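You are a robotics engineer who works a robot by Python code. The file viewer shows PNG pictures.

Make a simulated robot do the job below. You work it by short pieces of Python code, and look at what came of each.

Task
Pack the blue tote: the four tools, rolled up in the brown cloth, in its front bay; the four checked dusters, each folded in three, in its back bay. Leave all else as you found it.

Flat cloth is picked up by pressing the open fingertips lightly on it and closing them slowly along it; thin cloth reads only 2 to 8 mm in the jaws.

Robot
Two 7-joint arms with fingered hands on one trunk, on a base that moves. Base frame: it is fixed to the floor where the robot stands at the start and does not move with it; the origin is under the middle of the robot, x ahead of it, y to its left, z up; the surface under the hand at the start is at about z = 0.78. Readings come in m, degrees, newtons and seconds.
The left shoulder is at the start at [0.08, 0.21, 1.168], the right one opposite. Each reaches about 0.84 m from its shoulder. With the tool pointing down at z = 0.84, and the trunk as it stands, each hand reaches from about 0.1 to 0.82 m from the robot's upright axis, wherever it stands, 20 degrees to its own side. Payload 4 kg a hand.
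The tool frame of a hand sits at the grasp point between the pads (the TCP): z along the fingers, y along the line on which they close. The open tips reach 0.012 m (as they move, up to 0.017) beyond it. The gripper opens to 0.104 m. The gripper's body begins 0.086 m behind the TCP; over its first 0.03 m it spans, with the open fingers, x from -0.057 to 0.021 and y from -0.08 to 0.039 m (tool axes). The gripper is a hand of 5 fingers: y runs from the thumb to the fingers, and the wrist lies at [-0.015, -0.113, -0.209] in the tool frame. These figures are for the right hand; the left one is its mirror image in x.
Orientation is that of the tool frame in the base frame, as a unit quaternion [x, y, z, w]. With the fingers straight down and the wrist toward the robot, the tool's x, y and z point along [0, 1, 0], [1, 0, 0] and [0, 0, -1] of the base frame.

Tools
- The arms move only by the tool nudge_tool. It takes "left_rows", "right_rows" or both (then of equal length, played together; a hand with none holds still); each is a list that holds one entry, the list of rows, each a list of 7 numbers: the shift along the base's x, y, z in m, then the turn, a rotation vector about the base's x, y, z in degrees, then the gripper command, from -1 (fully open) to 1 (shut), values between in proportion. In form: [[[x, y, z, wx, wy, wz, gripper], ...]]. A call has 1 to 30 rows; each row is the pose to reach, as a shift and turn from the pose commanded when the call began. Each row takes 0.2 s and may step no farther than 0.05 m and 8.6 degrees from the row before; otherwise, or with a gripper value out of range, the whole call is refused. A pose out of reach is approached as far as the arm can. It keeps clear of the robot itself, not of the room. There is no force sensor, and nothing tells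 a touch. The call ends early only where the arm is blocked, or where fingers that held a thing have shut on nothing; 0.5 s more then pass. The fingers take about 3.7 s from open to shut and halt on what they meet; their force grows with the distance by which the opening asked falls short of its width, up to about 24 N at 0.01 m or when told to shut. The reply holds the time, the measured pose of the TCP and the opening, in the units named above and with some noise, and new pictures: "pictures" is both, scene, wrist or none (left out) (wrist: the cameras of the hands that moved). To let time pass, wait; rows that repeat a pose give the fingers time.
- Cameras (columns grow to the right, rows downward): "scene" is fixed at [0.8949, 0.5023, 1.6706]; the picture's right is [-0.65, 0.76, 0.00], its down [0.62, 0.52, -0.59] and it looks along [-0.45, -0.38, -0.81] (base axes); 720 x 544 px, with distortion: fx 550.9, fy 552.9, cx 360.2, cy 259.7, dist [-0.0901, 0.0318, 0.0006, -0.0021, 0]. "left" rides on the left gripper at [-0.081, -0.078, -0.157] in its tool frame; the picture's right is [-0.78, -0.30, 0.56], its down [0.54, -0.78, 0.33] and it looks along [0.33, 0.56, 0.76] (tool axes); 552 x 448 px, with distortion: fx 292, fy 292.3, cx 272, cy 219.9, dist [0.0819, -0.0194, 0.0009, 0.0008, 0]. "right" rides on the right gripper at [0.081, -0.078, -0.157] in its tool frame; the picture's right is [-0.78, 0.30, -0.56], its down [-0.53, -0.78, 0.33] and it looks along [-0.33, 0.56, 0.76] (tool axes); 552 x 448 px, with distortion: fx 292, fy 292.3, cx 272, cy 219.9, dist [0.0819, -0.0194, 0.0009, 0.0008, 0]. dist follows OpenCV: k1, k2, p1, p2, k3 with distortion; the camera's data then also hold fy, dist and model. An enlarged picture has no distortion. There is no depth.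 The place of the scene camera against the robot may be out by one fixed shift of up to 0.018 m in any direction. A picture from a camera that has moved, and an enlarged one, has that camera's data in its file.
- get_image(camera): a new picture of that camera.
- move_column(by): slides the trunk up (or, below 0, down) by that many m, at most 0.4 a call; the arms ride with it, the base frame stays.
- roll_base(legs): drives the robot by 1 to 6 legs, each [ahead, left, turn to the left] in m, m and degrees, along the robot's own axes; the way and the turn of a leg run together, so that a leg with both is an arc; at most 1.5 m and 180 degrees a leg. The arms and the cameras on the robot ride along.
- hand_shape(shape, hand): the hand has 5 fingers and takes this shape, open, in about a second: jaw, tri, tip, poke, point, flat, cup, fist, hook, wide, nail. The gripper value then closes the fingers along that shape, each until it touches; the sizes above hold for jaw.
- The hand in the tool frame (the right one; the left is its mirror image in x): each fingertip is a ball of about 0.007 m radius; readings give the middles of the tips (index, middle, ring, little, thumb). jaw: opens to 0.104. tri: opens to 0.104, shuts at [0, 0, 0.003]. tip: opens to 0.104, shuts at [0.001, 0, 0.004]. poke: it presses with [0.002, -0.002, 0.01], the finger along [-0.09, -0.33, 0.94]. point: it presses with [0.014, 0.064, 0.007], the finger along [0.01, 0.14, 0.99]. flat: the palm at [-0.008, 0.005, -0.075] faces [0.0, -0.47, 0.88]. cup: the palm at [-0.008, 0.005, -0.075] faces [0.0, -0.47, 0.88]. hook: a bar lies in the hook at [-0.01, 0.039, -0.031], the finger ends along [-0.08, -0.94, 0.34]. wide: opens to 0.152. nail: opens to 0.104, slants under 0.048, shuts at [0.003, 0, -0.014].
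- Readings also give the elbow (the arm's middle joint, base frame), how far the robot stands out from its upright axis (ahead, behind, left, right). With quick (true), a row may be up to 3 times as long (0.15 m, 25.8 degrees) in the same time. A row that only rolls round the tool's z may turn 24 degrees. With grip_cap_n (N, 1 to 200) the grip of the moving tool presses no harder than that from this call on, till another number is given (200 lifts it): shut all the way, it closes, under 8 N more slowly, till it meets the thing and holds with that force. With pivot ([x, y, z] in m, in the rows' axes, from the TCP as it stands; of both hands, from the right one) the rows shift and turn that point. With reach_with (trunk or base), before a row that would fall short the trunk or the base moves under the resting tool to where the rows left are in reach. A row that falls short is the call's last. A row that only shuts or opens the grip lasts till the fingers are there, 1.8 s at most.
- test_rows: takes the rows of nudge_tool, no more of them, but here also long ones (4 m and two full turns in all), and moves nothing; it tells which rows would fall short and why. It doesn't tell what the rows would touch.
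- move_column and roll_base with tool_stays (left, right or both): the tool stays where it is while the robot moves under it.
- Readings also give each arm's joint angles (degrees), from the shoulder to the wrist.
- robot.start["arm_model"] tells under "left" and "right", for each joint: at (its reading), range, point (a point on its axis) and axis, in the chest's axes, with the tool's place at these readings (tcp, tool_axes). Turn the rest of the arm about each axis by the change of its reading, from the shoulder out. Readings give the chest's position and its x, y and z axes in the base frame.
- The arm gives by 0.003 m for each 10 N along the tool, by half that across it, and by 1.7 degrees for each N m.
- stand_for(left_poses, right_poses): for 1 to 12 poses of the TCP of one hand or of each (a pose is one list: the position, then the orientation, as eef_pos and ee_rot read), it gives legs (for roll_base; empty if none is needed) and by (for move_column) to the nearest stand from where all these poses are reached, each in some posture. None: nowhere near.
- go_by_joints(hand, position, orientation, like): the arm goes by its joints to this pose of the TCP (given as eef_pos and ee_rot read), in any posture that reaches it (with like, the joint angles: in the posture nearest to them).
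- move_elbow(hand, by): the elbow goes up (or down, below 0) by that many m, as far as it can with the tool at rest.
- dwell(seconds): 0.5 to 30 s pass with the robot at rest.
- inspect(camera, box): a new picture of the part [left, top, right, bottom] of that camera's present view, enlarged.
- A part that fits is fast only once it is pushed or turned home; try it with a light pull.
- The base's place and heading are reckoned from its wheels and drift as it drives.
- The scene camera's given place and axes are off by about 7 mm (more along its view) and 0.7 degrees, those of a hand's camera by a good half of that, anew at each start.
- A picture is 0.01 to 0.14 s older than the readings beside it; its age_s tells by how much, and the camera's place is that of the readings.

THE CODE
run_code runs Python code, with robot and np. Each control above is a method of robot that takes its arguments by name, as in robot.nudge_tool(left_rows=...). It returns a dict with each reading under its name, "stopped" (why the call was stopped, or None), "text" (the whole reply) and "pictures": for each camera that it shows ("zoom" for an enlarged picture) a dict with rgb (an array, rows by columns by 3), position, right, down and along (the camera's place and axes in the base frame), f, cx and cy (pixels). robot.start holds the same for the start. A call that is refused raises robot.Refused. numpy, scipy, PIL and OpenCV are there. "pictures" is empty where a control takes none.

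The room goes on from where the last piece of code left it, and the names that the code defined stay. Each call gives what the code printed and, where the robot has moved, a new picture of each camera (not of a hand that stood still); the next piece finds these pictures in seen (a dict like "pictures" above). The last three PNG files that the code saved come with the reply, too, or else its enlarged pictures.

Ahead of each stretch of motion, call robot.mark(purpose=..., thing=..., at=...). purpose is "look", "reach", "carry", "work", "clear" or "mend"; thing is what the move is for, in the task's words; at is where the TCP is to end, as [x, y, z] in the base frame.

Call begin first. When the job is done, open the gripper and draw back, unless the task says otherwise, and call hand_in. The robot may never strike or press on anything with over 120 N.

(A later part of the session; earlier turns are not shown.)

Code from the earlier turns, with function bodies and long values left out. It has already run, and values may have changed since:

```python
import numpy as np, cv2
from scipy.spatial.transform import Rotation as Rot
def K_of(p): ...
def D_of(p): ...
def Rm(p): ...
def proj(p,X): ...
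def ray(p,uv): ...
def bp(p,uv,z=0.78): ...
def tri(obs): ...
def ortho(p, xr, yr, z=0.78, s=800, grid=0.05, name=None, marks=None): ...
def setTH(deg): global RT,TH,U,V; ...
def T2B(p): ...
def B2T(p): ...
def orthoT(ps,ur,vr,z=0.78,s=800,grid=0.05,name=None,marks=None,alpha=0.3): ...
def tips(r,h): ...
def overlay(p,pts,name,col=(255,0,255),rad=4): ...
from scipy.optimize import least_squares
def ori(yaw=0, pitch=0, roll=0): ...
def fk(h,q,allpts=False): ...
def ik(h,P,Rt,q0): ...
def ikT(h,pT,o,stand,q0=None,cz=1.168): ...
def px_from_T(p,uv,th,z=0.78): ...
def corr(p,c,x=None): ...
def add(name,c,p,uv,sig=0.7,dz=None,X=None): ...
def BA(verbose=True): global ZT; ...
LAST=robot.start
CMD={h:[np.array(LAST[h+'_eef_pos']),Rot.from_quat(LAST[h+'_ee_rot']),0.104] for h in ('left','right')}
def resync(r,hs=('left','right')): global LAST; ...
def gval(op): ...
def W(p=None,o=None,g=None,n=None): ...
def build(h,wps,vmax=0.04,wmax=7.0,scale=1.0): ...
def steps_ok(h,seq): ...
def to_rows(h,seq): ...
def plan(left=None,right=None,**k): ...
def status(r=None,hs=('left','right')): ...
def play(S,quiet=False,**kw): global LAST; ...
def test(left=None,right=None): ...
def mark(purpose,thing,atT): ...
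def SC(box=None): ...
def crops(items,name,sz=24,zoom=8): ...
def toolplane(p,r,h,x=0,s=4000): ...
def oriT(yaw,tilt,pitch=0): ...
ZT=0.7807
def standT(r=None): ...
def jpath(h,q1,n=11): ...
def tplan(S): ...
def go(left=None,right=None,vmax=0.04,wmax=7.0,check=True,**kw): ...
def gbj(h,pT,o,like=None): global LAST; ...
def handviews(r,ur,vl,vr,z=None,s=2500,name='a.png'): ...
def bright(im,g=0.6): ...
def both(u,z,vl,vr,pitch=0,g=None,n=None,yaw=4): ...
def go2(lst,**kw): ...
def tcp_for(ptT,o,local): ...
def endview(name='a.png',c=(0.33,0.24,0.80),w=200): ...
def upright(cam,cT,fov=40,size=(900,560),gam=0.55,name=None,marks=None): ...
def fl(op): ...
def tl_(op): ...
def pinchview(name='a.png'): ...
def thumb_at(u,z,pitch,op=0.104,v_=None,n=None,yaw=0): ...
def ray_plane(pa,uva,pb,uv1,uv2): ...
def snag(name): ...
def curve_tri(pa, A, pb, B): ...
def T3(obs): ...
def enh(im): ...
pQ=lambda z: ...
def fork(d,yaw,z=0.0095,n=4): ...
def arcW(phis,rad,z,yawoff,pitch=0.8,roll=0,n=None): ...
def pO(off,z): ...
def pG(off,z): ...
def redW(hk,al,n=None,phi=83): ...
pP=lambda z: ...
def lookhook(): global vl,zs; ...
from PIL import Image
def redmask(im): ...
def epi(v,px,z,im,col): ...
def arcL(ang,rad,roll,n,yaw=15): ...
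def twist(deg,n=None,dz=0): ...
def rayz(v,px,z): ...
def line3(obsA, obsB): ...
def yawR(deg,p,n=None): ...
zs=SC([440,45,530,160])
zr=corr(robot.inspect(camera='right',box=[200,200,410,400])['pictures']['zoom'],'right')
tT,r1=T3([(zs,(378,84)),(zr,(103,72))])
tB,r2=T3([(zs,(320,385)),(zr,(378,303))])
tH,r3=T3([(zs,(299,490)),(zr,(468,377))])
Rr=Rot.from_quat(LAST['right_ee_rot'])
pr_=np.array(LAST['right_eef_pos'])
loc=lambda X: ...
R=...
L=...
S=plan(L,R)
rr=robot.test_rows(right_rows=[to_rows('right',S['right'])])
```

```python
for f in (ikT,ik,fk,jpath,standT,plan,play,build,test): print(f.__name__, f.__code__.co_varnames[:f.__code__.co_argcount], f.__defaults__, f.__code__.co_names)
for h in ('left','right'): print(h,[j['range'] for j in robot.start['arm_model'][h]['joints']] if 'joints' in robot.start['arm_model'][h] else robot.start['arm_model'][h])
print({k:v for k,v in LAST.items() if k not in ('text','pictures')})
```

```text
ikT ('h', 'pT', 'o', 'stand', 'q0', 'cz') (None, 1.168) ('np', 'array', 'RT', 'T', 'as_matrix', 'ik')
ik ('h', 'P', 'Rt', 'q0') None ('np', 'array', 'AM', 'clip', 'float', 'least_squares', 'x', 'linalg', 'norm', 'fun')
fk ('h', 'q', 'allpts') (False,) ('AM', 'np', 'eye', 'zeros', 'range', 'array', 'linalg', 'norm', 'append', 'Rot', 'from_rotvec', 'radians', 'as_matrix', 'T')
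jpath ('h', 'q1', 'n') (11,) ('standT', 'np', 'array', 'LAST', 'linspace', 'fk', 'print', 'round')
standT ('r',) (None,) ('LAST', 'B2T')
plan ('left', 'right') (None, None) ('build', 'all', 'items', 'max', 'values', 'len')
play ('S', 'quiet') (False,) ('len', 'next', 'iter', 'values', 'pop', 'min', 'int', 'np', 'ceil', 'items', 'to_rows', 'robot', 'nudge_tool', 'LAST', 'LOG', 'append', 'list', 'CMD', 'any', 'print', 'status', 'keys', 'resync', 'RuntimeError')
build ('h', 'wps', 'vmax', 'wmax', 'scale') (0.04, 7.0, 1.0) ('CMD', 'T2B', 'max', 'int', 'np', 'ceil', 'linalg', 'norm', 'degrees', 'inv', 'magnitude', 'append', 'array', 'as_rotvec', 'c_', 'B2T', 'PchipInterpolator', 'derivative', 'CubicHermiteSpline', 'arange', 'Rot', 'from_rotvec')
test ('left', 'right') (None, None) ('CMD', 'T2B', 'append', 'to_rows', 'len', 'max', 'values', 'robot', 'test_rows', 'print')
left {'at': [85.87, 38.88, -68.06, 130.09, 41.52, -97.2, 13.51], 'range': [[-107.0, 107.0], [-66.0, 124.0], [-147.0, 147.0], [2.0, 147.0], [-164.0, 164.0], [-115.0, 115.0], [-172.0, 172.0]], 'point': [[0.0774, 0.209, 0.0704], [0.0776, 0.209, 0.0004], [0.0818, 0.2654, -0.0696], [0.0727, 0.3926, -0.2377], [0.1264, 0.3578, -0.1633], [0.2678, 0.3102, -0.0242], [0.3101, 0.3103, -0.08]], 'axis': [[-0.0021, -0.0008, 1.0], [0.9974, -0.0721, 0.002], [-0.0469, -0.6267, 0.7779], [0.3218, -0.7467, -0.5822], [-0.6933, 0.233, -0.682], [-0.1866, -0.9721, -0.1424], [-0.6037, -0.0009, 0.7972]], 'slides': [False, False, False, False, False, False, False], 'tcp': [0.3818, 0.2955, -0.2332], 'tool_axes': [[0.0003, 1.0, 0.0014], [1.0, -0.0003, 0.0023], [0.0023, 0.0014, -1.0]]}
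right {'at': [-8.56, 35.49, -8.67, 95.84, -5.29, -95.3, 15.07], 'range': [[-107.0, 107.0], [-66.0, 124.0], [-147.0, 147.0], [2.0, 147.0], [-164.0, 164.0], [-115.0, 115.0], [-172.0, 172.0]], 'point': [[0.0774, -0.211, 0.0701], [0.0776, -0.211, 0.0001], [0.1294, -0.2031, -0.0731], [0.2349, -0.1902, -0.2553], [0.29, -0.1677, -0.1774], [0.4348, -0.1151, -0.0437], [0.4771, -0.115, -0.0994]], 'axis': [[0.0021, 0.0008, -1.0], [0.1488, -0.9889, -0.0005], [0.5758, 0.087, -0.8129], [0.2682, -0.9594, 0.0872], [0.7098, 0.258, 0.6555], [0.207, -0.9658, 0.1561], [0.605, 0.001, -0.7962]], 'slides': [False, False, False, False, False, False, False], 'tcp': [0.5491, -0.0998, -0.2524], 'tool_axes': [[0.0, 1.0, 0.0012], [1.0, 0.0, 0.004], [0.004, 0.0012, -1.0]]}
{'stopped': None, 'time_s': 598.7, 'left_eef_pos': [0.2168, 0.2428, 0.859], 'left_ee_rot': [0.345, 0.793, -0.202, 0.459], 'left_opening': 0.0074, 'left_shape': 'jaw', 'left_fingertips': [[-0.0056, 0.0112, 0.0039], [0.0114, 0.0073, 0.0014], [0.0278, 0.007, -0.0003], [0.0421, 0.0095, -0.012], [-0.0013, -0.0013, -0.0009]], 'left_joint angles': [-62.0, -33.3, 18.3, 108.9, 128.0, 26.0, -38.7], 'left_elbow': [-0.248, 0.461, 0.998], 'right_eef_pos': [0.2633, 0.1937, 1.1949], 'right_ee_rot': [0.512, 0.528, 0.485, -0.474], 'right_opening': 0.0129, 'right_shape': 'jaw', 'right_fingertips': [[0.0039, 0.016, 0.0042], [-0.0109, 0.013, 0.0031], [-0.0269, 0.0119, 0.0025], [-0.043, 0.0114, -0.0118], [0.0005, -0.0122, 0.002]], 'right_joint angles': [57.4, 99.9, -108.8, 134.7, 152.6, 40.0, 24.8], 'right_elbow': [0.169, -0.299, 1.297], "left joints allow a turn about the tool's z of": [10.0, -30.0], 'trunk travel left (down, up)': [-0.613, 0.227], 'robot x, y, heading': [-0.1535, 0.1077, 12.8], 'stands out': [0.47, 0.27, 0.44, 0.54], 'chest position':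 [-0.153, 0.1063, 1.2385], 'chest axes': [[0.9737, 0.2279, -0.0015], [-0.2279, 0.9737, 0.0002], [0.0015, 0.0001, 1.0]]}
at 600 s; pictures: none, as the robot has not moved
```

```python
AMD=robot.start['arm_model']
def chestRT(r=None):
    r=r or LAST; return np.array(r['chest position']),np.array(r['chest axes']).T
def fk2(h,q):
    m=AMD[h]; Rm_=np.eye(3); t=np.zeros(3); pts=[]
    for i in range(7):
        p=np.array(m['point'][i]); a=np.array(m['axis'][i]); a=a/np.linalg.norm(a)
        pts.append(Rm_@p+t)
        Ri=Rot.from_rotvec(np.radians(q[i]-m['at'][i])*a).as_matrix()
        t=Rm_@(p-Ri@p)+t; Rm_=Rm_@Ri
    return Rm_@np.array(m['tcp'])+t, Rm_@np.array(m['tool_axes']).T, np.array(pts)
def fkT(h,q,r=None):
    c,A=chestRT(r); p,Rt,pts=fk2(h,q); return B2T(c+A@p),Rot.from_matrix(A@Rt),B2T(c+pts@A.T)
def ik2(h,pT,o,q0,fix=None,r=None,w=1e-4):
    c,A=chestRT(r); P=A.T@(T2B(pT)-c); Rt=A.T@o.as_matrix(); rg=np.array(AMD[h]['range']); q0=np.clip(q0,rg[:,0]+.1,rg[:,1]-.1)
    def f(q):
        p,R_,pts=fk2(h,q); e=np.r_[(p-P)*10,Rot.from_matrix(R_@Rt.T).as_rotvec(),w*(q-q0)]
        if fix is not None: e=np.r_[e,(q[fix[0]]-fix[1])*0.02]
        return e
    s=least_squares(f,q0,bounds=(rg[:,0],rg[:,1])); return s.x,np.linalg.norm(s.fun[:6])
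def manifold(h,pT,o,r=None,ntry=24):
    rg=np.array(AMD[h]['range']); rs=np.random.RandomState(0); out=[]
    for i in range(ntry):
        q,e=ik2(h,pT,o,rs.uniform(rg[:,0]*.8,rg[:,1]*.8),r=r)
        if e<0.01: out.append(q)
    out.sort(key=lambda q:q[2])
    for q in out: print(np.round(q),'margin',np.minimum(q-rg[:,0],rg[:,1]-q).min().round(),'elb',fkT(h,q,r)[2][3].round(2))
    return out
for h in ('left','right'):
    print(h,fkT(h,LAST[h+'_joint angles'])[0],B2T(np.array(LAST[h+'_eef_pos'])))
print('right now'); m=manifold('right',B2T(CMD['right'][0]),CMD['right'][1])
print('right end'); m=manifold('right',np.array([0.1876,0.1649,ZT+0.014]),ori(60,0.8,-3.5))
print('left now'); m=manifold('left',B2T(CMD['left'][0]),CMD['left'][1])
```

```text
left [0.2645 0.1879 0.8595] [0.2659 0.1878 0.859 ]
right [0.298  0.1282 1.1962] [0.3001 0.1295 1.1949]
right now
[  44.  124. -125.  134.  -37.  -55. -124.] margin 0.0 elb [ 0.12 -0.25  1.42]
[ 64.  59. -92. 134.  14. -34. 133.] margin 13.0 elb [ 0.05 -0.31  1.08]
[103. -61. -87. 134.  22. -94.  14.] margin 4.0 elb [-0.01  0.19  1.09]
[ 33.  13. -43. 134.  38. -58.  72.] margin 13.0 elb [-0.01 -0.11  0.94]
[  26.   12.  -35.  134. -142.   59. -110.] margin 13.0 elb [-0.01 -0.1   0.94]
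[ 23.  12. -32. 134.  38. -60.  70.] margin 13.0 elb [-0.01 -0.1   0.94]
[ 13.  11. -21. 134.  38. -61.  68.] margin 13.0 elb [-0.01 -0.09  0.94]
[   0.   10.   -8.  134. -142.   63. -114.] margin 13.0 elb [-0.01 -0.08  0.94]
[ -1.  10.  -6. 134.  38. -63.  66.] margin 13.0 elb [-0.01 -0.07  0.94]
[ -2.  10.  -5. 134.  38. -63.  65.] margin 13.0 elb [-0.01 -0.07  0.94]
[-12.  10.   6. 134.  38. -64.  64.] margin 13.0 elb [-0.02 -0.06  0.94]
[ -13.   10.    7.  134. -142.   64. -116.] margin 13.0 elb [-0.02 -0.06  0.94]
[-14.  10.   7. 134.  38. -64.  64.] margin 13.0 elb [-0.02 -0.06  0.94]
[ -16.   10.   10.  134. -142.   64. -117.] margin 13.0 elb [-0.02 -0.06  0.94]
[-33.  11.  28. 134.  38. -66.  60.] margin 13.0 elb [-0.02 -0.04  0.94]
[-33.  11.  28. 134.  38. -66.  60.] margin 13.0 elb [-0.02 -0.04  0.94]
[-34.  11.  29. 134.  38. -67.  60.] margin 13.0 elb [-0.02 -0.04  0.94]
[-77.  46.  86. 134.  28. -88.  27.] margin 13.0 elb [-0.02  0.14  1.03]
[-78.  54.  90. 134.  25. -92.  20.] margin 13.0 elb [-0.01  0.17  1.06]
[-77.  65.  94. 134.  20. -96.  10.] margin 13.0 elb [-0.01  0.2   1.11]
[-59. 122. 123. 134. 164.  98. 130.] margin 0.0 elb [0.07 0.15 1.4 ]
[-57. 124. 125. 134. 162.  97. 127.] margin 0.0 elb [0.07 0.14 1.42]
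right end
[  78.   18. -129.  107. -164.   57.  172.] margin 0.0 elb [-0.04 -0.18  0.96]
[ 44. -28. -58. 107.   6. -66. -57.] margin 38.0 elb [-0.16  0.02  0.98]
[  2. -12. -33. 107.  11. -63. -35.] margin 40.0 elb [-0.13 -0.08  0.95]
[ -4. -12. -28. 107.  11. -62. -34.] margin 40.0 elb [-0.12 -0.09  0.95]
[ -7. -11. -25. 107.  12. -62. -33.] margin 40.0 elb [-0.12 -0.09  0.95]
[-10. -11. -23. 107.  12. -62. -32.] margin 40.0 elb [-0.12 -0.09  0.95]
[-12. -11. -21. 107.  12. -62. -31.] margin 40.0 elb [-0.12 -0.1   0.95]
[-13. -11. -20. 107.  12. -62. -31.] margin 40.0 elb [-0.12 -0.1   0.95]
[-18. -10. -16. 107.  12. -62. -30.] margin 40.0 elb [-0.11 -0.1   0.95]
[-22. -10. -13. 107.  12. -62. -30.] margin 40.0 elb [-0.11 -0.1   0.95]
[-40. -10.   3. 107.  13. -61. -26.] margin 40.0 elb [-0.1  -0.12  0.95]
[-49. -10.  10. 107.  13. -61. -24.] margin 40.0 elb [-0.1  -0.12  0.95]
[-59. -11.  18. 107.  13. -60. -22.] margin 40.0 elb [-0.09 -0.13  0.95]
[-71. -12.  29. 107.  14. -60. -19.] margin 36.0 elb [-0.08 -0.14  0.95]
[-100.  -18.   50.  107. -164.   57.  171.] margin 0.0 elb [-0.04 -0.18  0.96]
[-102.  -18.   51.  107. -164.   57.  172.] margin 0.0 elb [-0.04 -0.18  0.96]
[-107.   57.  126.  107.   -5.  -66.  -95.] margin 0.0 elb [-0.14  0.17  1.08]
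left now
[ 92. -62. -28. 109.  46. -67. -50.] margin 4.0 elb [-0.05  0.07  1.11]
[ 96. -64. -27. 109.  45. -70. -53.] margin 2.0 elb [-0.03  0.07  1.12]
[ 25. -35. -23. 109.  49. -23.   1.] margin 31.0 elb [-0.22  0.27  1.  ]
[  20.  -34.  -21.  109. -135.   20. -172.] margin 0.0 elb [-0.22  0.29  1.  ]
[ 20. -34. -21. 109.  45. -20.   8.] margin 32.0 elb [-0.22  0.29  1.  ]
[ 17. -33. -20. 109.  44. -19.  11.] margin 33.0 elb [-0.22  0.3   1.  ]
[ 17. -33. -20. 109.  43. -19.  11.] margin 33.0 elb [-0.22  0.3   1.  ]
[  12.  -32.  -17.  109. -141.   17. -162.] margin 10.0 elb [-0.22  0.32  1.  ]
[  8. -32. -16. 109.  35. -16.  24.] margin 34.0 elb [-0.22  0.33  0.99]
[  3. -31. -13. 109.  28. -15.  33.] margin 35.0 elb [-0.22  0.34  0.99]
[  -3.  -30.  -10.  109. -161.   13. -135.] margin 3.0 elb [-0.22  0.36  0.99]
[  -5.  -30.  -10.  109. -164.   13. -131.] margin 0.0 elb [-0.22  0.36  0.99]
[-15. -30.  -4. 109.  -3. -13.  72.] margin 36.0 elb [-0.21  0.39  0.99]
[-21. -29.  -1. 109. -13. -13.  84.] margin 37.0 elb [-0.2   0.41  0.99]
[-23. -29.  -0. 109. 163.  13. -91.] margin 1.0 elb [-0.2   0.41  0.99]
[-41. -30.   9. 109. 140.  18. -61.] margin 24.0 elb [-0.18  0.46  0.99]
[-49. -31.  13. 109. 135.  20. -52.] margin 29.0 elb [-0.16  0.47  0.99]
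[-59. -32.  17. 109. 130.  24. -42.] margin 34.0 elb [-0.14  0.5   1.  ]
[-64. -33.  20. 109. 128.  27. -38.] margin 33.0 elb [-0.13  0.51  1.  ]
[-107.  -47.   31.  109.  127.   51.   -9.] margin 0.0 elb [0.01 0.57 1.05]
at 600 s; pictures: none, as the robot has not moved
```

```python
def ttext(h,wps):
    S=plan(**{h:wps}); s=S[h]; n=len(s); idx=list(range(n)) if n<=30 else sorted(set(np.linspace(0,n-1,30).round().astype(int)))
    t=robot.test_rows(**{h+'_rows':[to_rows(h,[s[i] for i in idx])]})['text'].split('\n')[0]; return n,t[:260]
zf=ZT+0.014
def fin(hkxy,phi,dz,n): 
    w=redW((hkxy[0],hkxy[1],0),-3.5,n,phi=phi); w['p'][2]=zf+dz; return w
for name,R in {
 'a':[redW((0.30,0.11,ZT+0.26),85,7,phi=125),redW((0.31,0.10,ZT+0.15),45,7,phi=140),redW((0.305,0.10,ZT+0.05),8,6,phi=148),fin((0.30,0.10),150,0.008,3),fin((0.30,0.10),150,0,2)],
 'b':[redW((0.31,0.10,ZT+0.22),85,7,phi=125),redW((0.33,0.08,ZT+0.13),50,7,phi=145),redW((0.33,0.08,ZT+0.05),8,7,phi=155),fin((0.33,0.08),155,0.008,3),fin((0.33,0.08),155,0,2)],
 'c':[redW((0.32,0.08,ZT+0.24),80,6,phi=115),redW((0.34,0.06,ZT+0.14),45,7,phi=140),redW((0.34,0.06,ZT+0.05),8,6,phi=150),fin((0.34,0.06),150,0.008,3),fin((0.34,0.06),150,0,2)]}.items():
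    print(name,ttext('right',R))
for name,L in {
 'a':[W((0.29,0.25,ZT+0.13),ori(8,0,-76),0.0,5),W((0.35,0.26,ZT+0.17),ori(-10,0,-70),0.0,7),W((0.365,0.23,ZT+0.16),ori(-20,0,-45),0.0,12)],
 'b':[W((0.29,0.25,ZT+0.13),ori(8,0,-76),0.0,5),W((0.35,0.26,ZT+0.17),ori(0,0,-75),0.0,7),W((0.365,0.23,ZT+0.16),ori(0,0,-70),0.0,12)]}.items():
    print(name,ttext('left',L))
```

```text
a (30, 'every row is in reach')
b (26, 'every row is in reach')
c (24, 'every row is in reach')
a (24, 'left hand would fall short: row 15, 16, 17, 18, 19, 20, 21, 22, 23, 24 (row 15: joint 1 at its end (1 is at the shoulder); short by 0.004 m and 2.0 degrees; another posture of the arm reaches the last pose; with reach_with the robot looks for a place from whic')
b (24, 'every row is in reach')
at 600 s; pictures: scene
```

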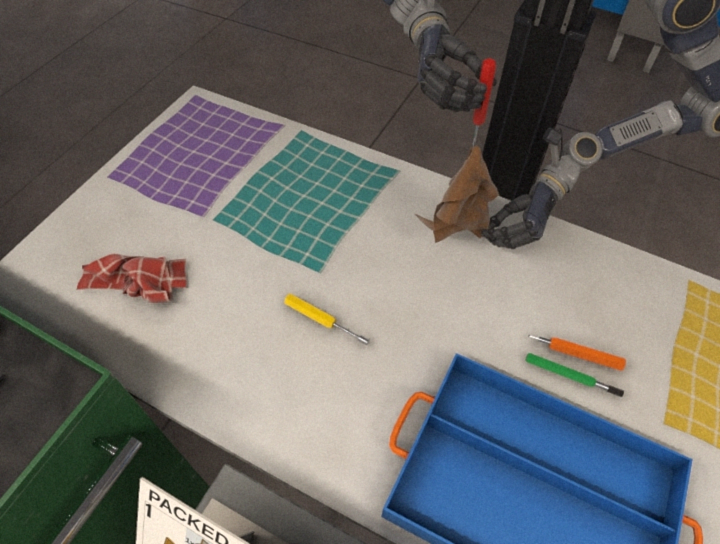

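```python
R=[redW((0.31,0.10,ZT+0.22),85,7,phi=125),redW((0.33,0.08,ZT+0.13),50,7,phi=145),redW((0.33,0.08,ZT+0.05),8,7,phi=155),fin((0.33,0.08),155,0.005,4)]
L=[W((0.29,0.24,ZT+0.13),ori(8,0,-76),0.0,5),W((0.35,0.25,ZT+0.17),ori(0,0,-75),0.0,7),W((0.36,0.22,ZT+0.16),ori(0,0,-70),0.0,13)]
mark('carry','red tool',R[-1]['p'])
r=go(left=L,right=R,grip_cap_n=16); status(r)
zs=SC([400,130,580,290]); Image.fromarray(bright(zs['rgb'],0.7)).save('a.png')
```

```text
left T [0.3593 0.2212 0.9405] err mm [-0.7  1.2 -0.2] deg 0.0 op 0.0041 q [-104.  -49.   72.   93.  124.  -23.   -5.] elb [-0.01  0.58  1.05] tipz [0.1651 0.1478 0.1337 0.124  0.1597]
right T [0.2121 0.1346 0.7999] err mm [-0.3 -0.2  0.2] deg 0.3 op 0.0141 q [  48.   53. -122.  107.   28.  -40.   18.] elb [ 0.11 -0.26  1.06] tipz [0.0152 0.0172 0.0199 0.0337 0.0161]
left T [0.3593 0.2212 0.9405] err mm [-0.7  1.2 -0.2] deg 0.0 op 0.0041 q [-104.  -49.   72.   93.  124.  -23.   -5.] elb [-0.01  0.58  1.05] tipz [0.1651 0.1478 0.1337 0.124  0.1597]
right T [0.2121 0.1346 0.7999] err mm [-0.3 -0.2  0.2] deg 0.3 op 0.0141 q [  48.   53. -122.  107.   28.  -40.   18.] elb [ 0.11 -0.26  1.06] tipz [0.0152 0.0172 0.0199 0.0337 0.0161]
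at 605 s; pictures: scene, right, left, a.png
```

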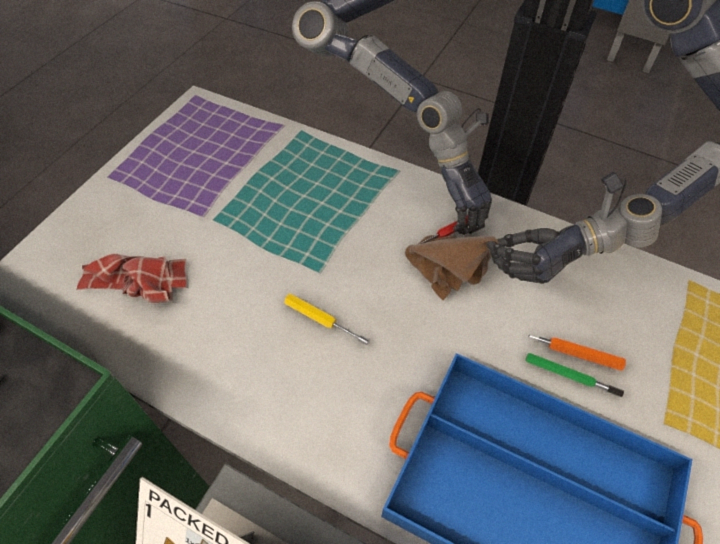

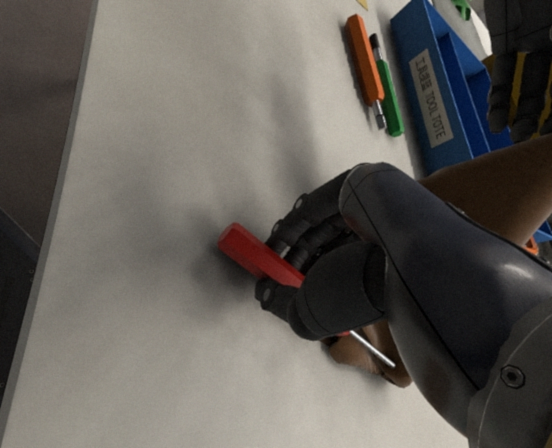

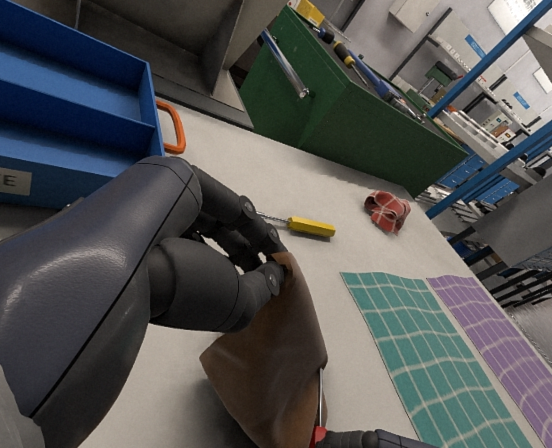

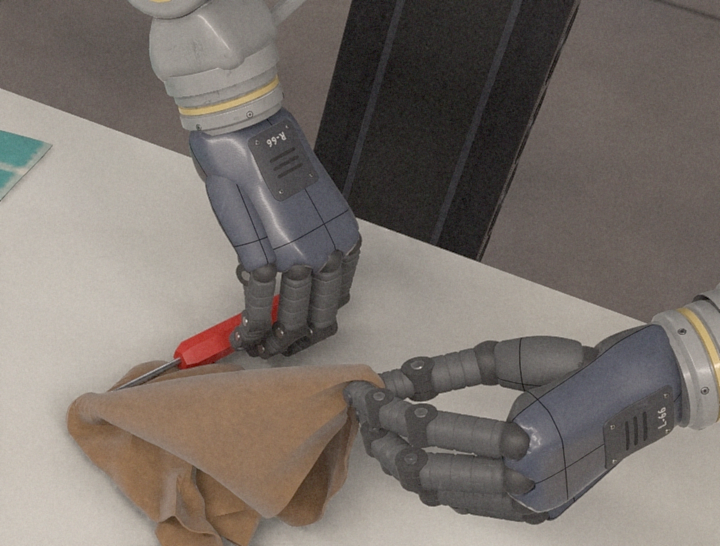

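```python
w=fin((0.33,0.08),155,-0.0005,2); p=w['p']; o=w['o']
mark('clear','red tool',(0.2,0.0,0.92))
r=go(right=[w,W(p,o,0.036,4),W(p+[-0.005,-0.005,0.05],o,0.045,2),W((0.23,0.0,0.93),ori(45,0,10),0.05,5)]); status(r,['right'])
zs=SC([380,170,540,320]); Image.fromarray(bright(zs['rgb'],0.7)).save('a.png')
vl=upright('left',np.array([0.33,0.15,ZT+0.05]),fov=50,name='b.png',size=(800,700),gam=0.45)
```

```text
right T [ 0.2298 -0.0007  0.9305] err mm [-0.2 -0.7  0.5] deg 0.3 op 0.0488 q [  74.   81. -112.  122.   75.  -38.    8.] elb [ 0.02 -0.36  1.2 ] tipz [0.1462 0.1443 0.1448 0.1545 0.1465]
right T [ 0.2298 -0.0007  0.9305] err mm [-0.2 -0.7  0.5] deg 0.3 op 0.0488 q [  74.   81. -112.  122.   75.  -38.    8.] elb [ 0.02 -0.36  1.2 ] tipz [0.1462 0.1443 0.1448 0.1545 0.1465]
at 609 s; pictures: scene, right, a.png, b.png
```

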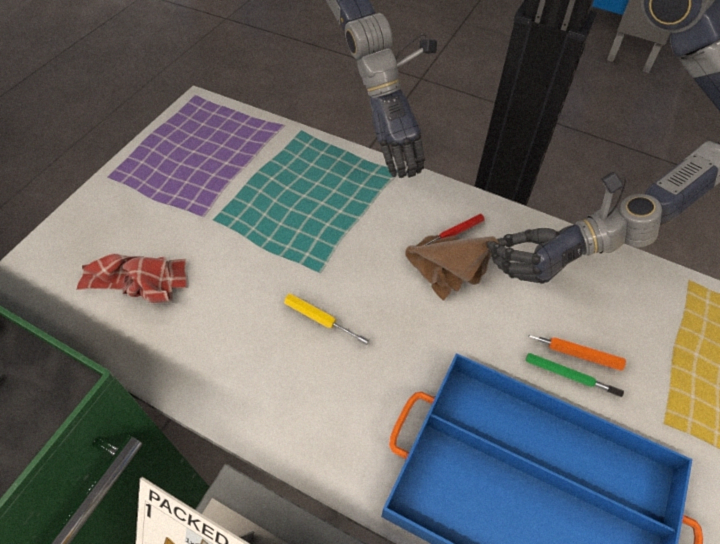

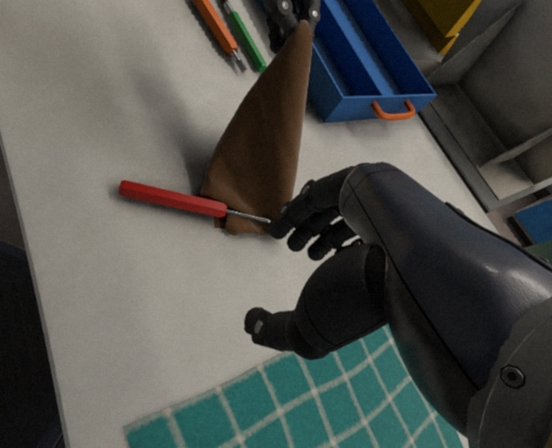

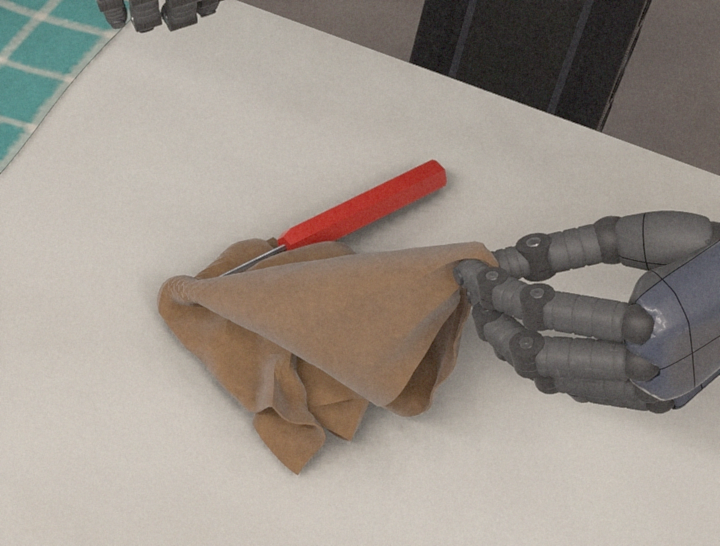

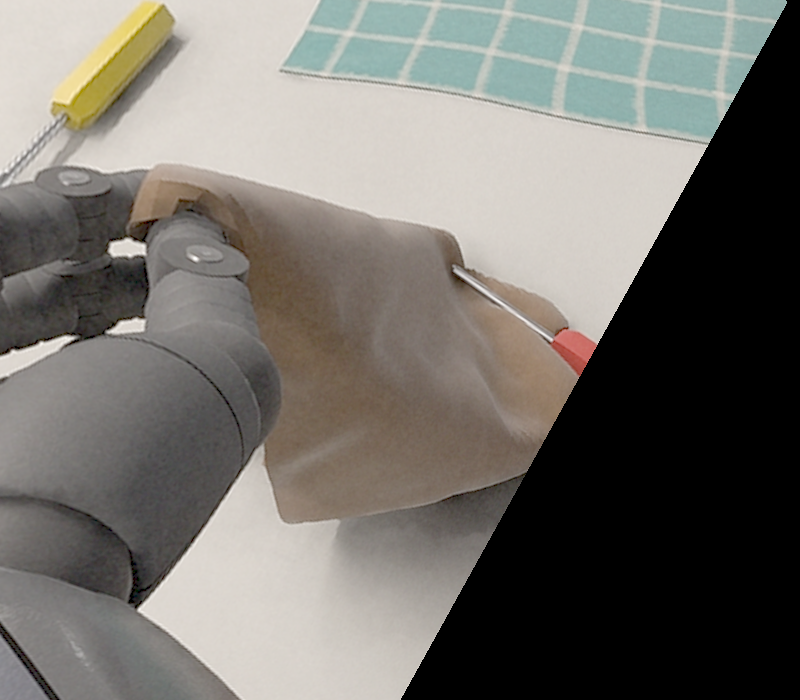

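```python
for name,L in {
 'a':[W((0.34,0.22,ZT+0.22),ori(10,0,-55),0.0,4),W((0.31,0.24,ZT+0.29),ori(5,0,-25),0.0,6),W((0.30,0.25,ZT+0.33),ori(-4,10,0),0.0,5)],
 'b':[W((0.34,0.22,ZT+0.22),ori(10,15,-55),0.0,4),W((0.31,0.24,ZT+0.29),ori(0,30,-25),0.0,6),W((0.30,0.25,ZT+0.33),ori(-10,35,0),0.0,5)],
 'c':[W((0.34,0.22,ZT+0.22),ori(15,0,-70),0.0,4),W((0.30,0.25,ZT+0.33),ori(15,0,-70),0.0,6)]}.items():
    print(name,ttext('left',L))
m=manifold('left',np.array((0.30,0.25,ZT+0.33)),ori(-10,35,0),ntry=14)
```

```text
a (15, 'left hand would fall short: row 6, 7, 8, 9, 10, 11, 12, 13, 14, 15 (row 6: joint 1 at its end (1 is at the shoulder); short by 0.007 m and 2.0 degrees; another posture of the arm reaches the last pose; with reach_with the robot looks for a place from which the')
b (18, 'every row is in reach')
c (10, 'every row is in reach')
[ 88. -66. -89. 144. -13. -69. -61.] margin 0.0 elb [-0.08  0.07  1.12]
[  8.  11. -27. 144.  -7. -82.   8.] margin 3.0 elb [-0.01  0.36  0.94]
[  8.  11. -27. 144.  -7. -82.   8.] margin 3.0 elb [-0.01  0.36  0.94]
[-13.  10.  -6. 144.  -7. -82.   5.] margin 3.0 elb [-0.02  0.34  0.94]
[-15.  10.  -3. 144.  -8. -82.   4.] margin 3.0 elb [-0.02  0.34  0.94]
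[-21.  10.   3. 144.  -8. -82.   3.] margin 3.0 elb [-0.02  0.34  0.94]
[-24.  10.   6. 144.  -8. -82.   3.] margin 3.0 elb [-0.02  0.33  0.94]
[-31.  10.  13. 144.  -8. -82.   1.] margin 3.0 elb [-0.02  0.33  0.94]
at 609 s; pictures: scene
```

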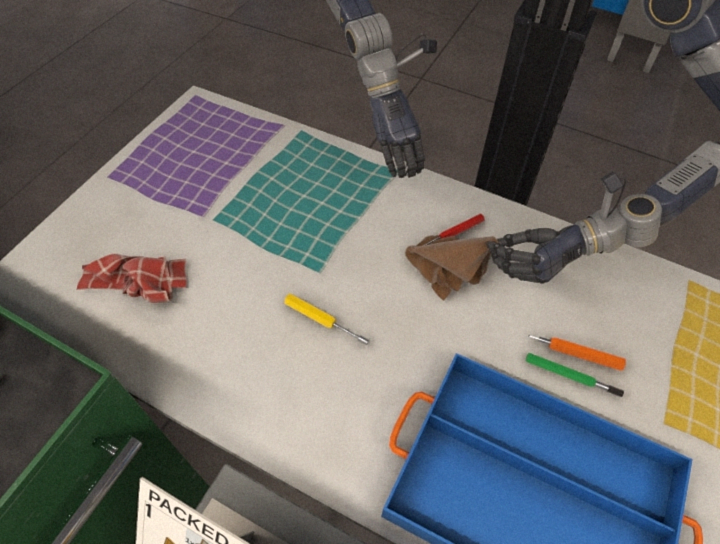

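```python
L=[W((0.345,0.21,ZT+0.22),ori(15,0,-70),0.0,4),W((0.32,0.21,ZT+0.345),ori(15,0,-70),0.0,8)]
print(ttext('left',L))
mark('mend','brown cloth',L[-1]['p'])
r=go(left=L); status(r,['left'])
q,e=ik2('right',np.array((0.33,-0.0,ZT+0.14)),ori(0,0,62),np.array([5,-5,-20,105,60,-45,20.])); print(q.round(),e)
for s in np.linspace(0,1,6):
    qq=np.array(LAST['right_joint angles'])*(1-s)+q*s; print(fkT('right',qq)[0].round(2))
zs=SC([400,110,580,300]); Image.fromarray(bright(zs['rgb'],0.7)).save('a.png')
vr=upright('right',np.array([0.32,0.2,ZT+0.14]),fov=50,name='b.png',size=(700,800),gam=0.45)
```

```text
(12, 'every row is in reach')
left T [0.3199 0.21   1.1261] err mm [-0.1  0.   0.4] deg 0.4 op 0.0041 q [-54.  23.  69. 131.  36. -90.  35.] elb [0.   0.25 0.96] tipz [0.3507 0.3334 0.3194 0.3098 0.3453]
left T [0.3199 0.21   1.1261] err mm [-0.1  0.   0.4] deg 0.4 op 0.0041 q [-54.  23.  69. 131.  36. -90.  35.] elb [0.   0.25 0.96] tipz [0.3507 0.3334 0.3194 0.3098 0.3453]
[ 26.   3.  -2.  96.  65. -79.  -3.] 3.8675746347344656e-05
[ 0.23 -0.    0.93]
[0.31 0.07 1.01]
[0.36 0.09 1.08]
[0.39 0.07 1.09]
[0.39 0.03 1.03]
[ 0.33 -0.    0.92]
at 615 s; pictures: scene, left, a.png, b.png
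```

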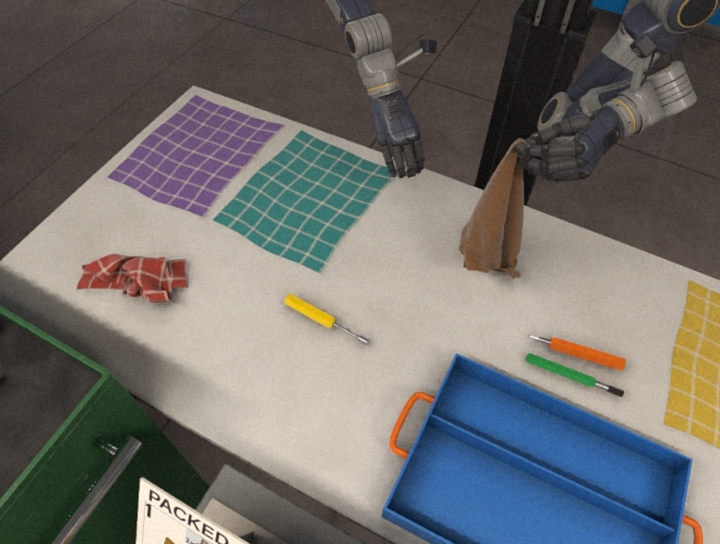

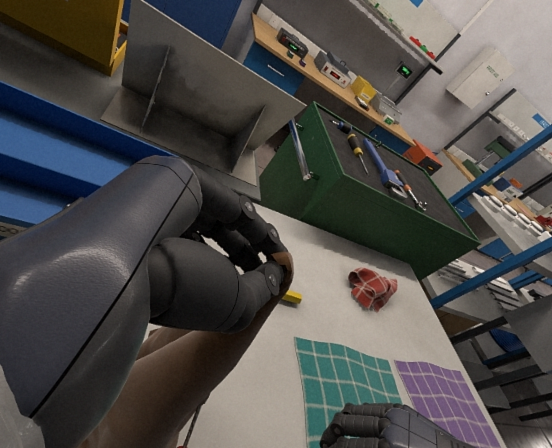

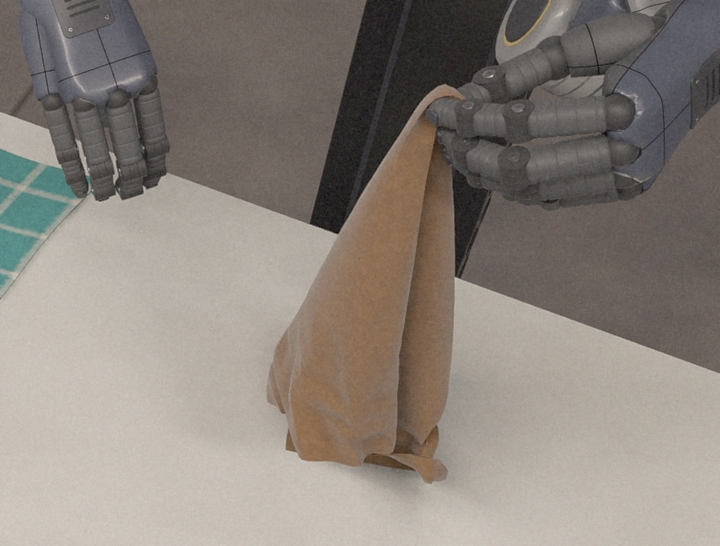

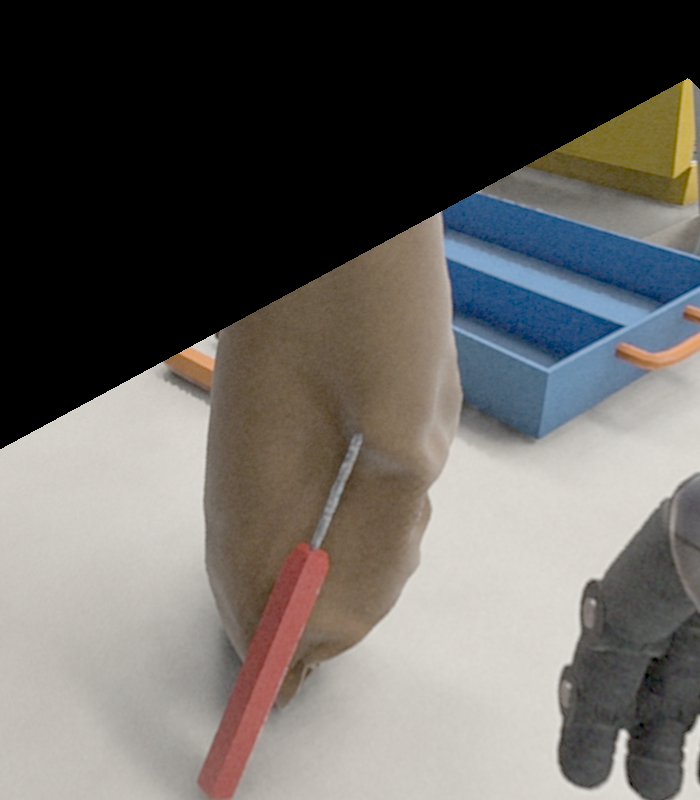

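```python
zs=SC([455,235,535,295]); Image.fromarray(bright(zs['rgb'],0.65)).save('a.png')
pl_=robot.get_image(camera='left')['pictures']['left']
vl=upright('left',np.array([0.33,0.22,ZT+0.12]),fov=45,name='b.png',size=(700,700),gam=0.4)
```

```text
at 615 s; pictures: a.png, b.png
```

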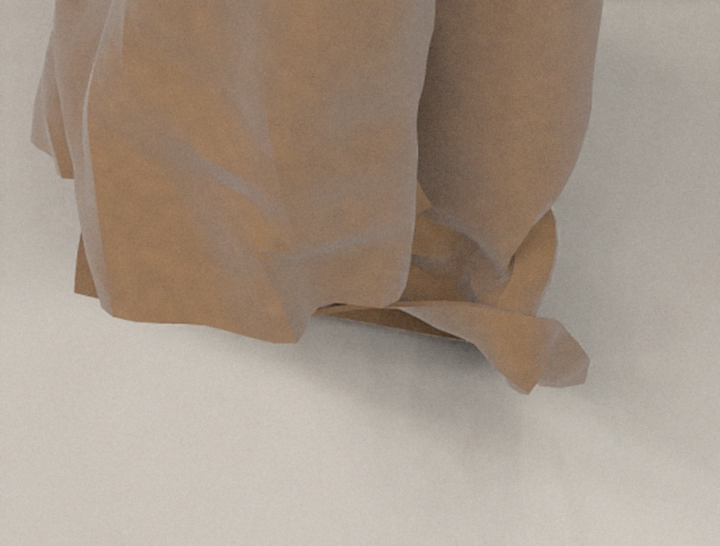

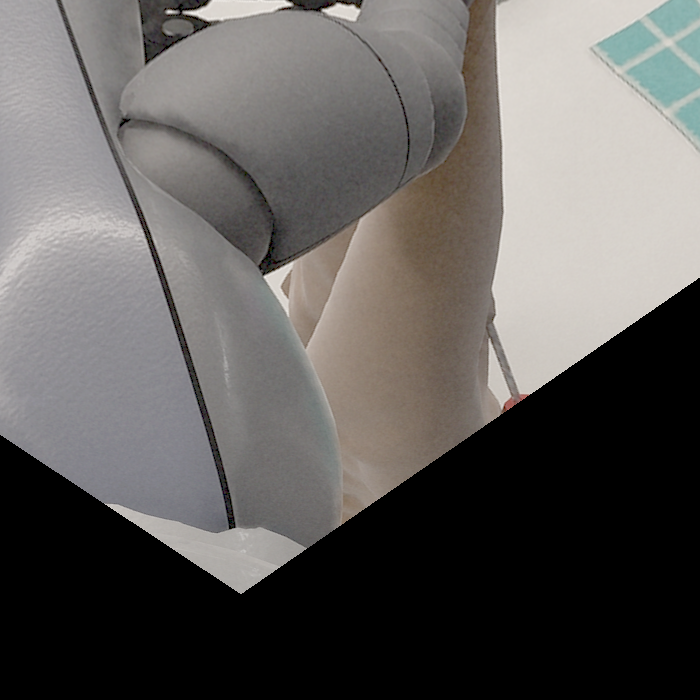

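```python
print(rayz(zs,(390,300),ZT+0.085),rayz(zs,(298,340),ZT+0.09),rayz(zs,(110,318),ZT+0.10))
R=[W((0.34,0.03,ZT+0.15),ori(40,0,42),0.045,5),W((0.425,0.125,ZT+0.10),ori(35,0,70),0.04,6)]
print(ttext('right',R))
q,e=ik2('right',R[-1]['p'] if isinstance(R[-1]['p'],np.ndarray) else np.array(R[-1]['p']),R[-1]['o'],np.array([5,25,-20,60,60,-75,0.])); print(q.round(),e)
```

```text
[0.3451 0.2402 0.8657] [0.3673 0.2272 0.8707] [0.3875 0.1926 0.8807]
(11, 'every row is in reach')
[  5.  47.  -6.  24.  80. -84. -31.] 0.00012495787545398134
at 615 s; pictures: scene
```

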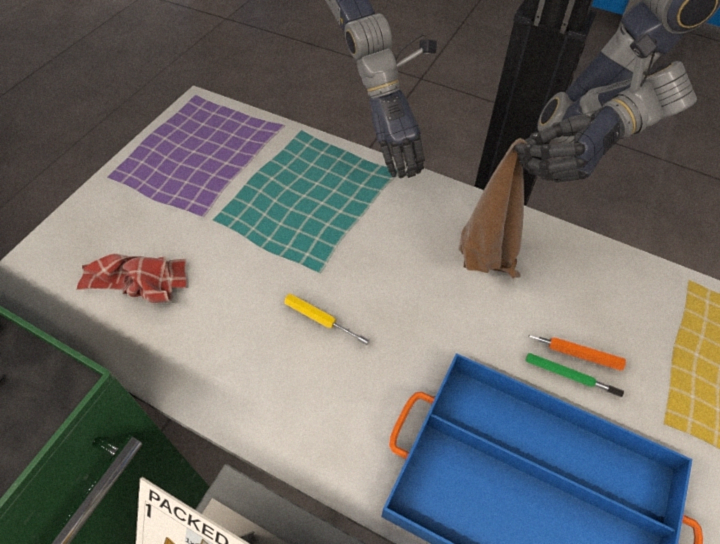

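```python
L=[W((0.325,0.19,ZT+0.265),ori(15,0,-70),0.0,4),W((0.27,0.215,ZT+0.195),ori(10,0,-68),0.0,4),W((0.20,0.27,ZT+0.125),ori(0,0,-62),0.0,6)]
R=[W((0.28,0.02,ZT+0.15),ori(50,0,5),0.045,8),W((0.35,0.10,ZT+0.11),ori(55,0,0),0.044,6)]
print(ttext('left',L),ttext('right',R))
mark('mend','brown cloth',L[-1]['p'])
r=go(left=L,right=R); status(r)
zs=SC([410,170,570,320]); Image.fromarray(bright(zs['rgb'],0.7)).save('a.png')
vr=upright('right',np.array([0.33,0.22,ZT+0.02]),fov=50,name='b.png',size=(800,700),gam=0.45)
```

```text
(14, 'every row is in reach') (14, 'every row is in reach')
left T [0.1992 0.271  0.9057] err mm [-0.8  1.   0. ] deg 0.3 op 0.0041 q [-55. -51.  44. 112. 109. -35. -15.] elb [-0.2   0.54  1.06] tipz [0.1294 0.1134 0.1002 0.0932 0.125 ]
right T [0.3497 0.1001 0.8908] err mm [-0.3  0.1  0.1] deg 0.2 op 0.0437 q [  39.   75. -106.   95.   67.  -39.   10.] elb [ 0.17 -0.27  1.17] tipz [0.1055 0.1062 0.1096 0.123  0.1064]
left T [0.1992 0.271  0.9057] err mm [-0.8  1.   0. ] deg 0.3 op 0.0041 q [-55. -51.  44. 112. 109. -35. -15.] elb [-0.2   0.54  1.06] tipz [0.1294 0.1134 0.1002 0.0932 0.125 ]
right T [0.3497 0.1001 0.8908] err mm [-0.3  0.1  0.1] deg 0.2 op 0.0437 q [  39.   75. -106.   95.   67.  -39.   10.] elb [ 0.17 -0.27  1.17] tipz [0.1055 0.1062 0.1096 0.123  0.1064]
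at 618 s; pictures: scene, right, left, a.png, b.png
```

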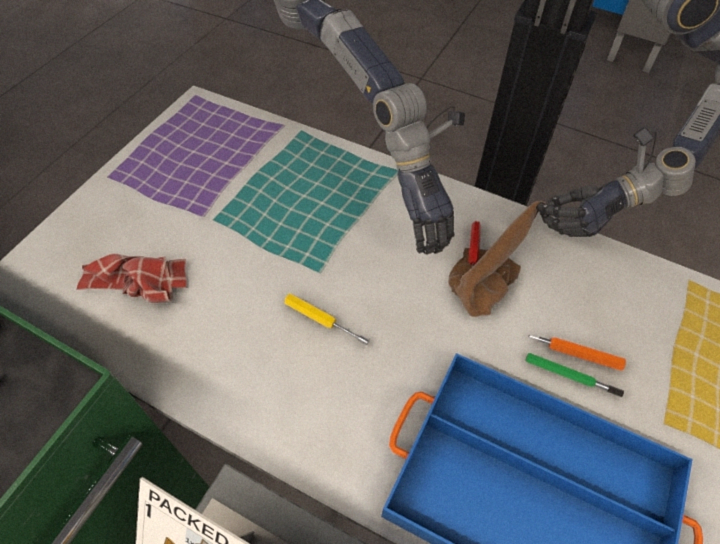

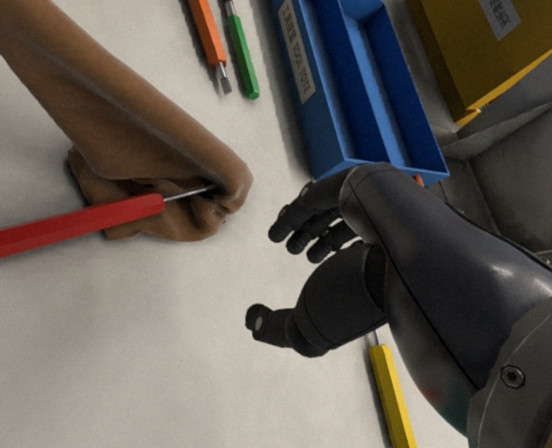

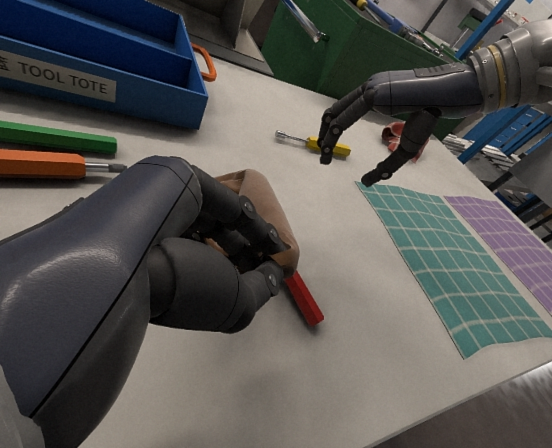

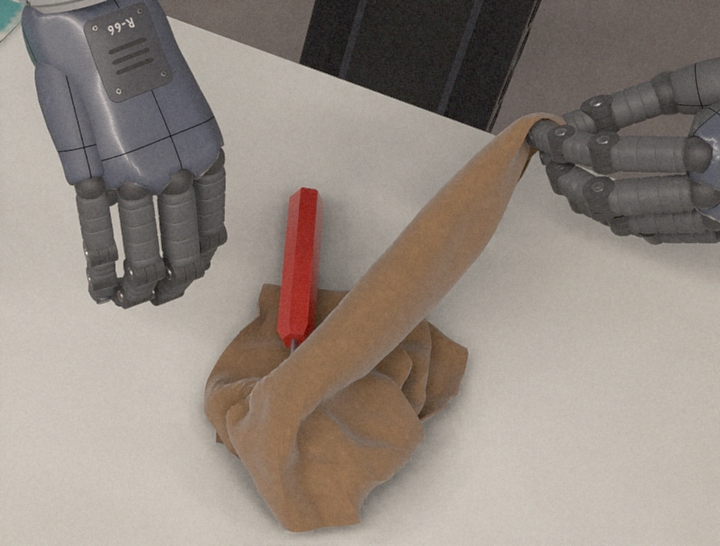

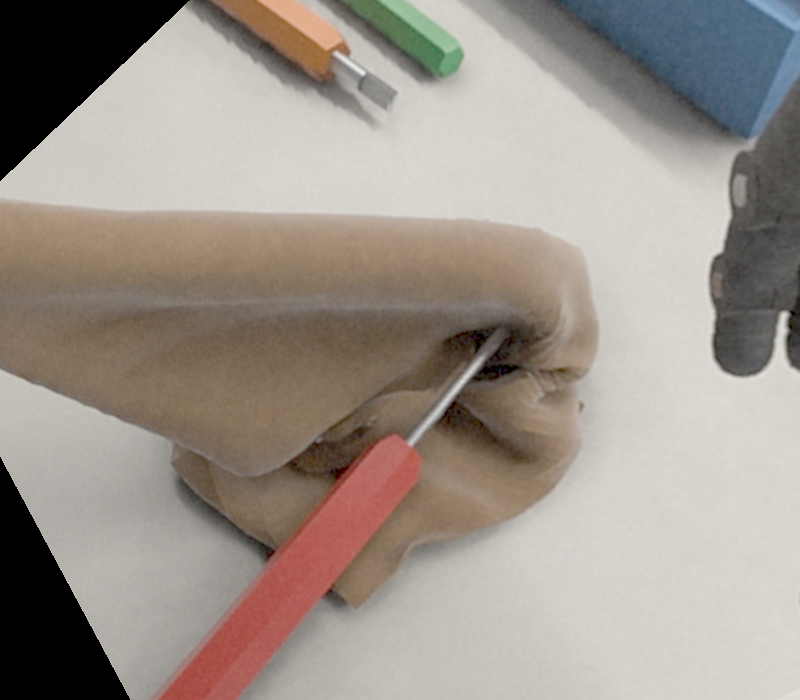

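```python
zs=SC([455,250,535,322]); Image.fromarray(enh(zs['rgb']) if False else bright(zs['rgb'],0.7)).save('a.png')
im=orthoT([zs],(0.26,0.44),(0.14,0.32),z=ZT+0.01,s=4000,grid=0.02,alpha=0.2)
g=im.astype(float); g=np.clip((g-cv2.GaussianBlur(g,(0,0),12))*2.5+cv2.GaussianBlur(g,(0,0),12)*1.15,0,255); Image.fromarray(g.astype(np.uint8)).save('b.png')
```

```text
at 618 s; pictures: a.png, b.png
```

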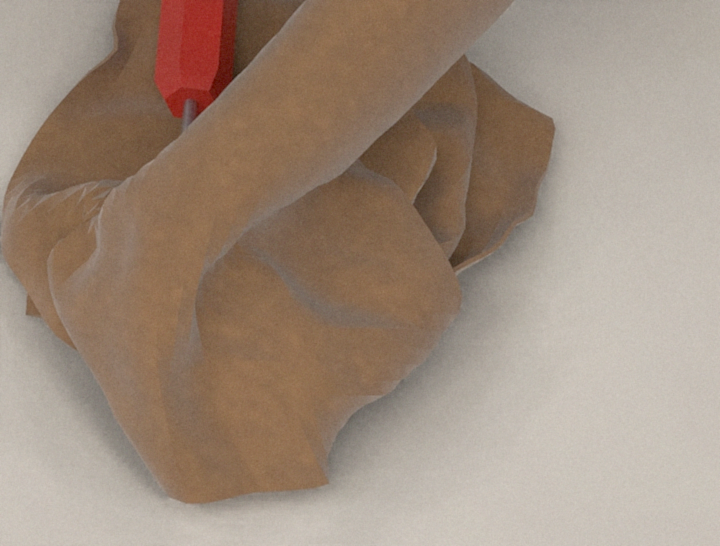

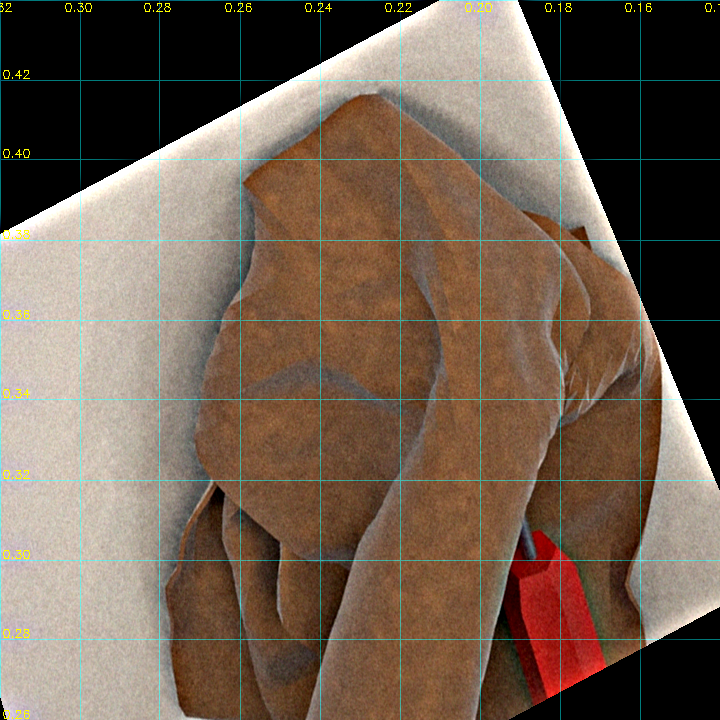

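```python
R=[W((0.365,0.19,ZT+0.10),ori(70,-5,0),0.05,3),W((0.368,0.258,ZT+0.06),ori(80,-15,0),0.05,4)]
print(ttext('right',R))
mark('reach','corner of the brown cloth',(0.368,0.258,ZT+0.012))
r=go(right=R); status(r,['right'])
zs2=SC([455,250,535,322]); Image.fromarray(bright(zs2['rgb'],0.7)).save('a.png')
vr=upright('right',np.array([0.365,0.25,ZT+0.015]),fov=36,name='b.png',size=(800,700),gam=0.45)
vl=upright('left',np.array([0.365,0.25,ZT+0.015]),fov=30,name='c.png',size=(800,600),gam=0.45)
```

```text
(7, 'every row is in reach')
right T [0.3683 0.2586 0.841 ] err mm [0.3 0.6 0.3] deg 0.2 op 0.0485 q [ -6.  74. -99.  51.  92. -53. -24.] elb [ 0.24 -0.06  1.16] tipz [0.0478 0.0482 0.0526 0.0629 0.0657]
right T [0.3683 0.2586 0.841 ] err mm [0.3 0.6 0.3] deg 0.2 op 0.0485 q [ -6.  74. -99.  51.  92. -53. -24.] elb [ 0.24 -0.06  1.16] tipz [0.0478 0.0482 0.0526 0.0629 0.0657]
at 620 s; pictures: scene, right, a.png, b.png, c.png
```

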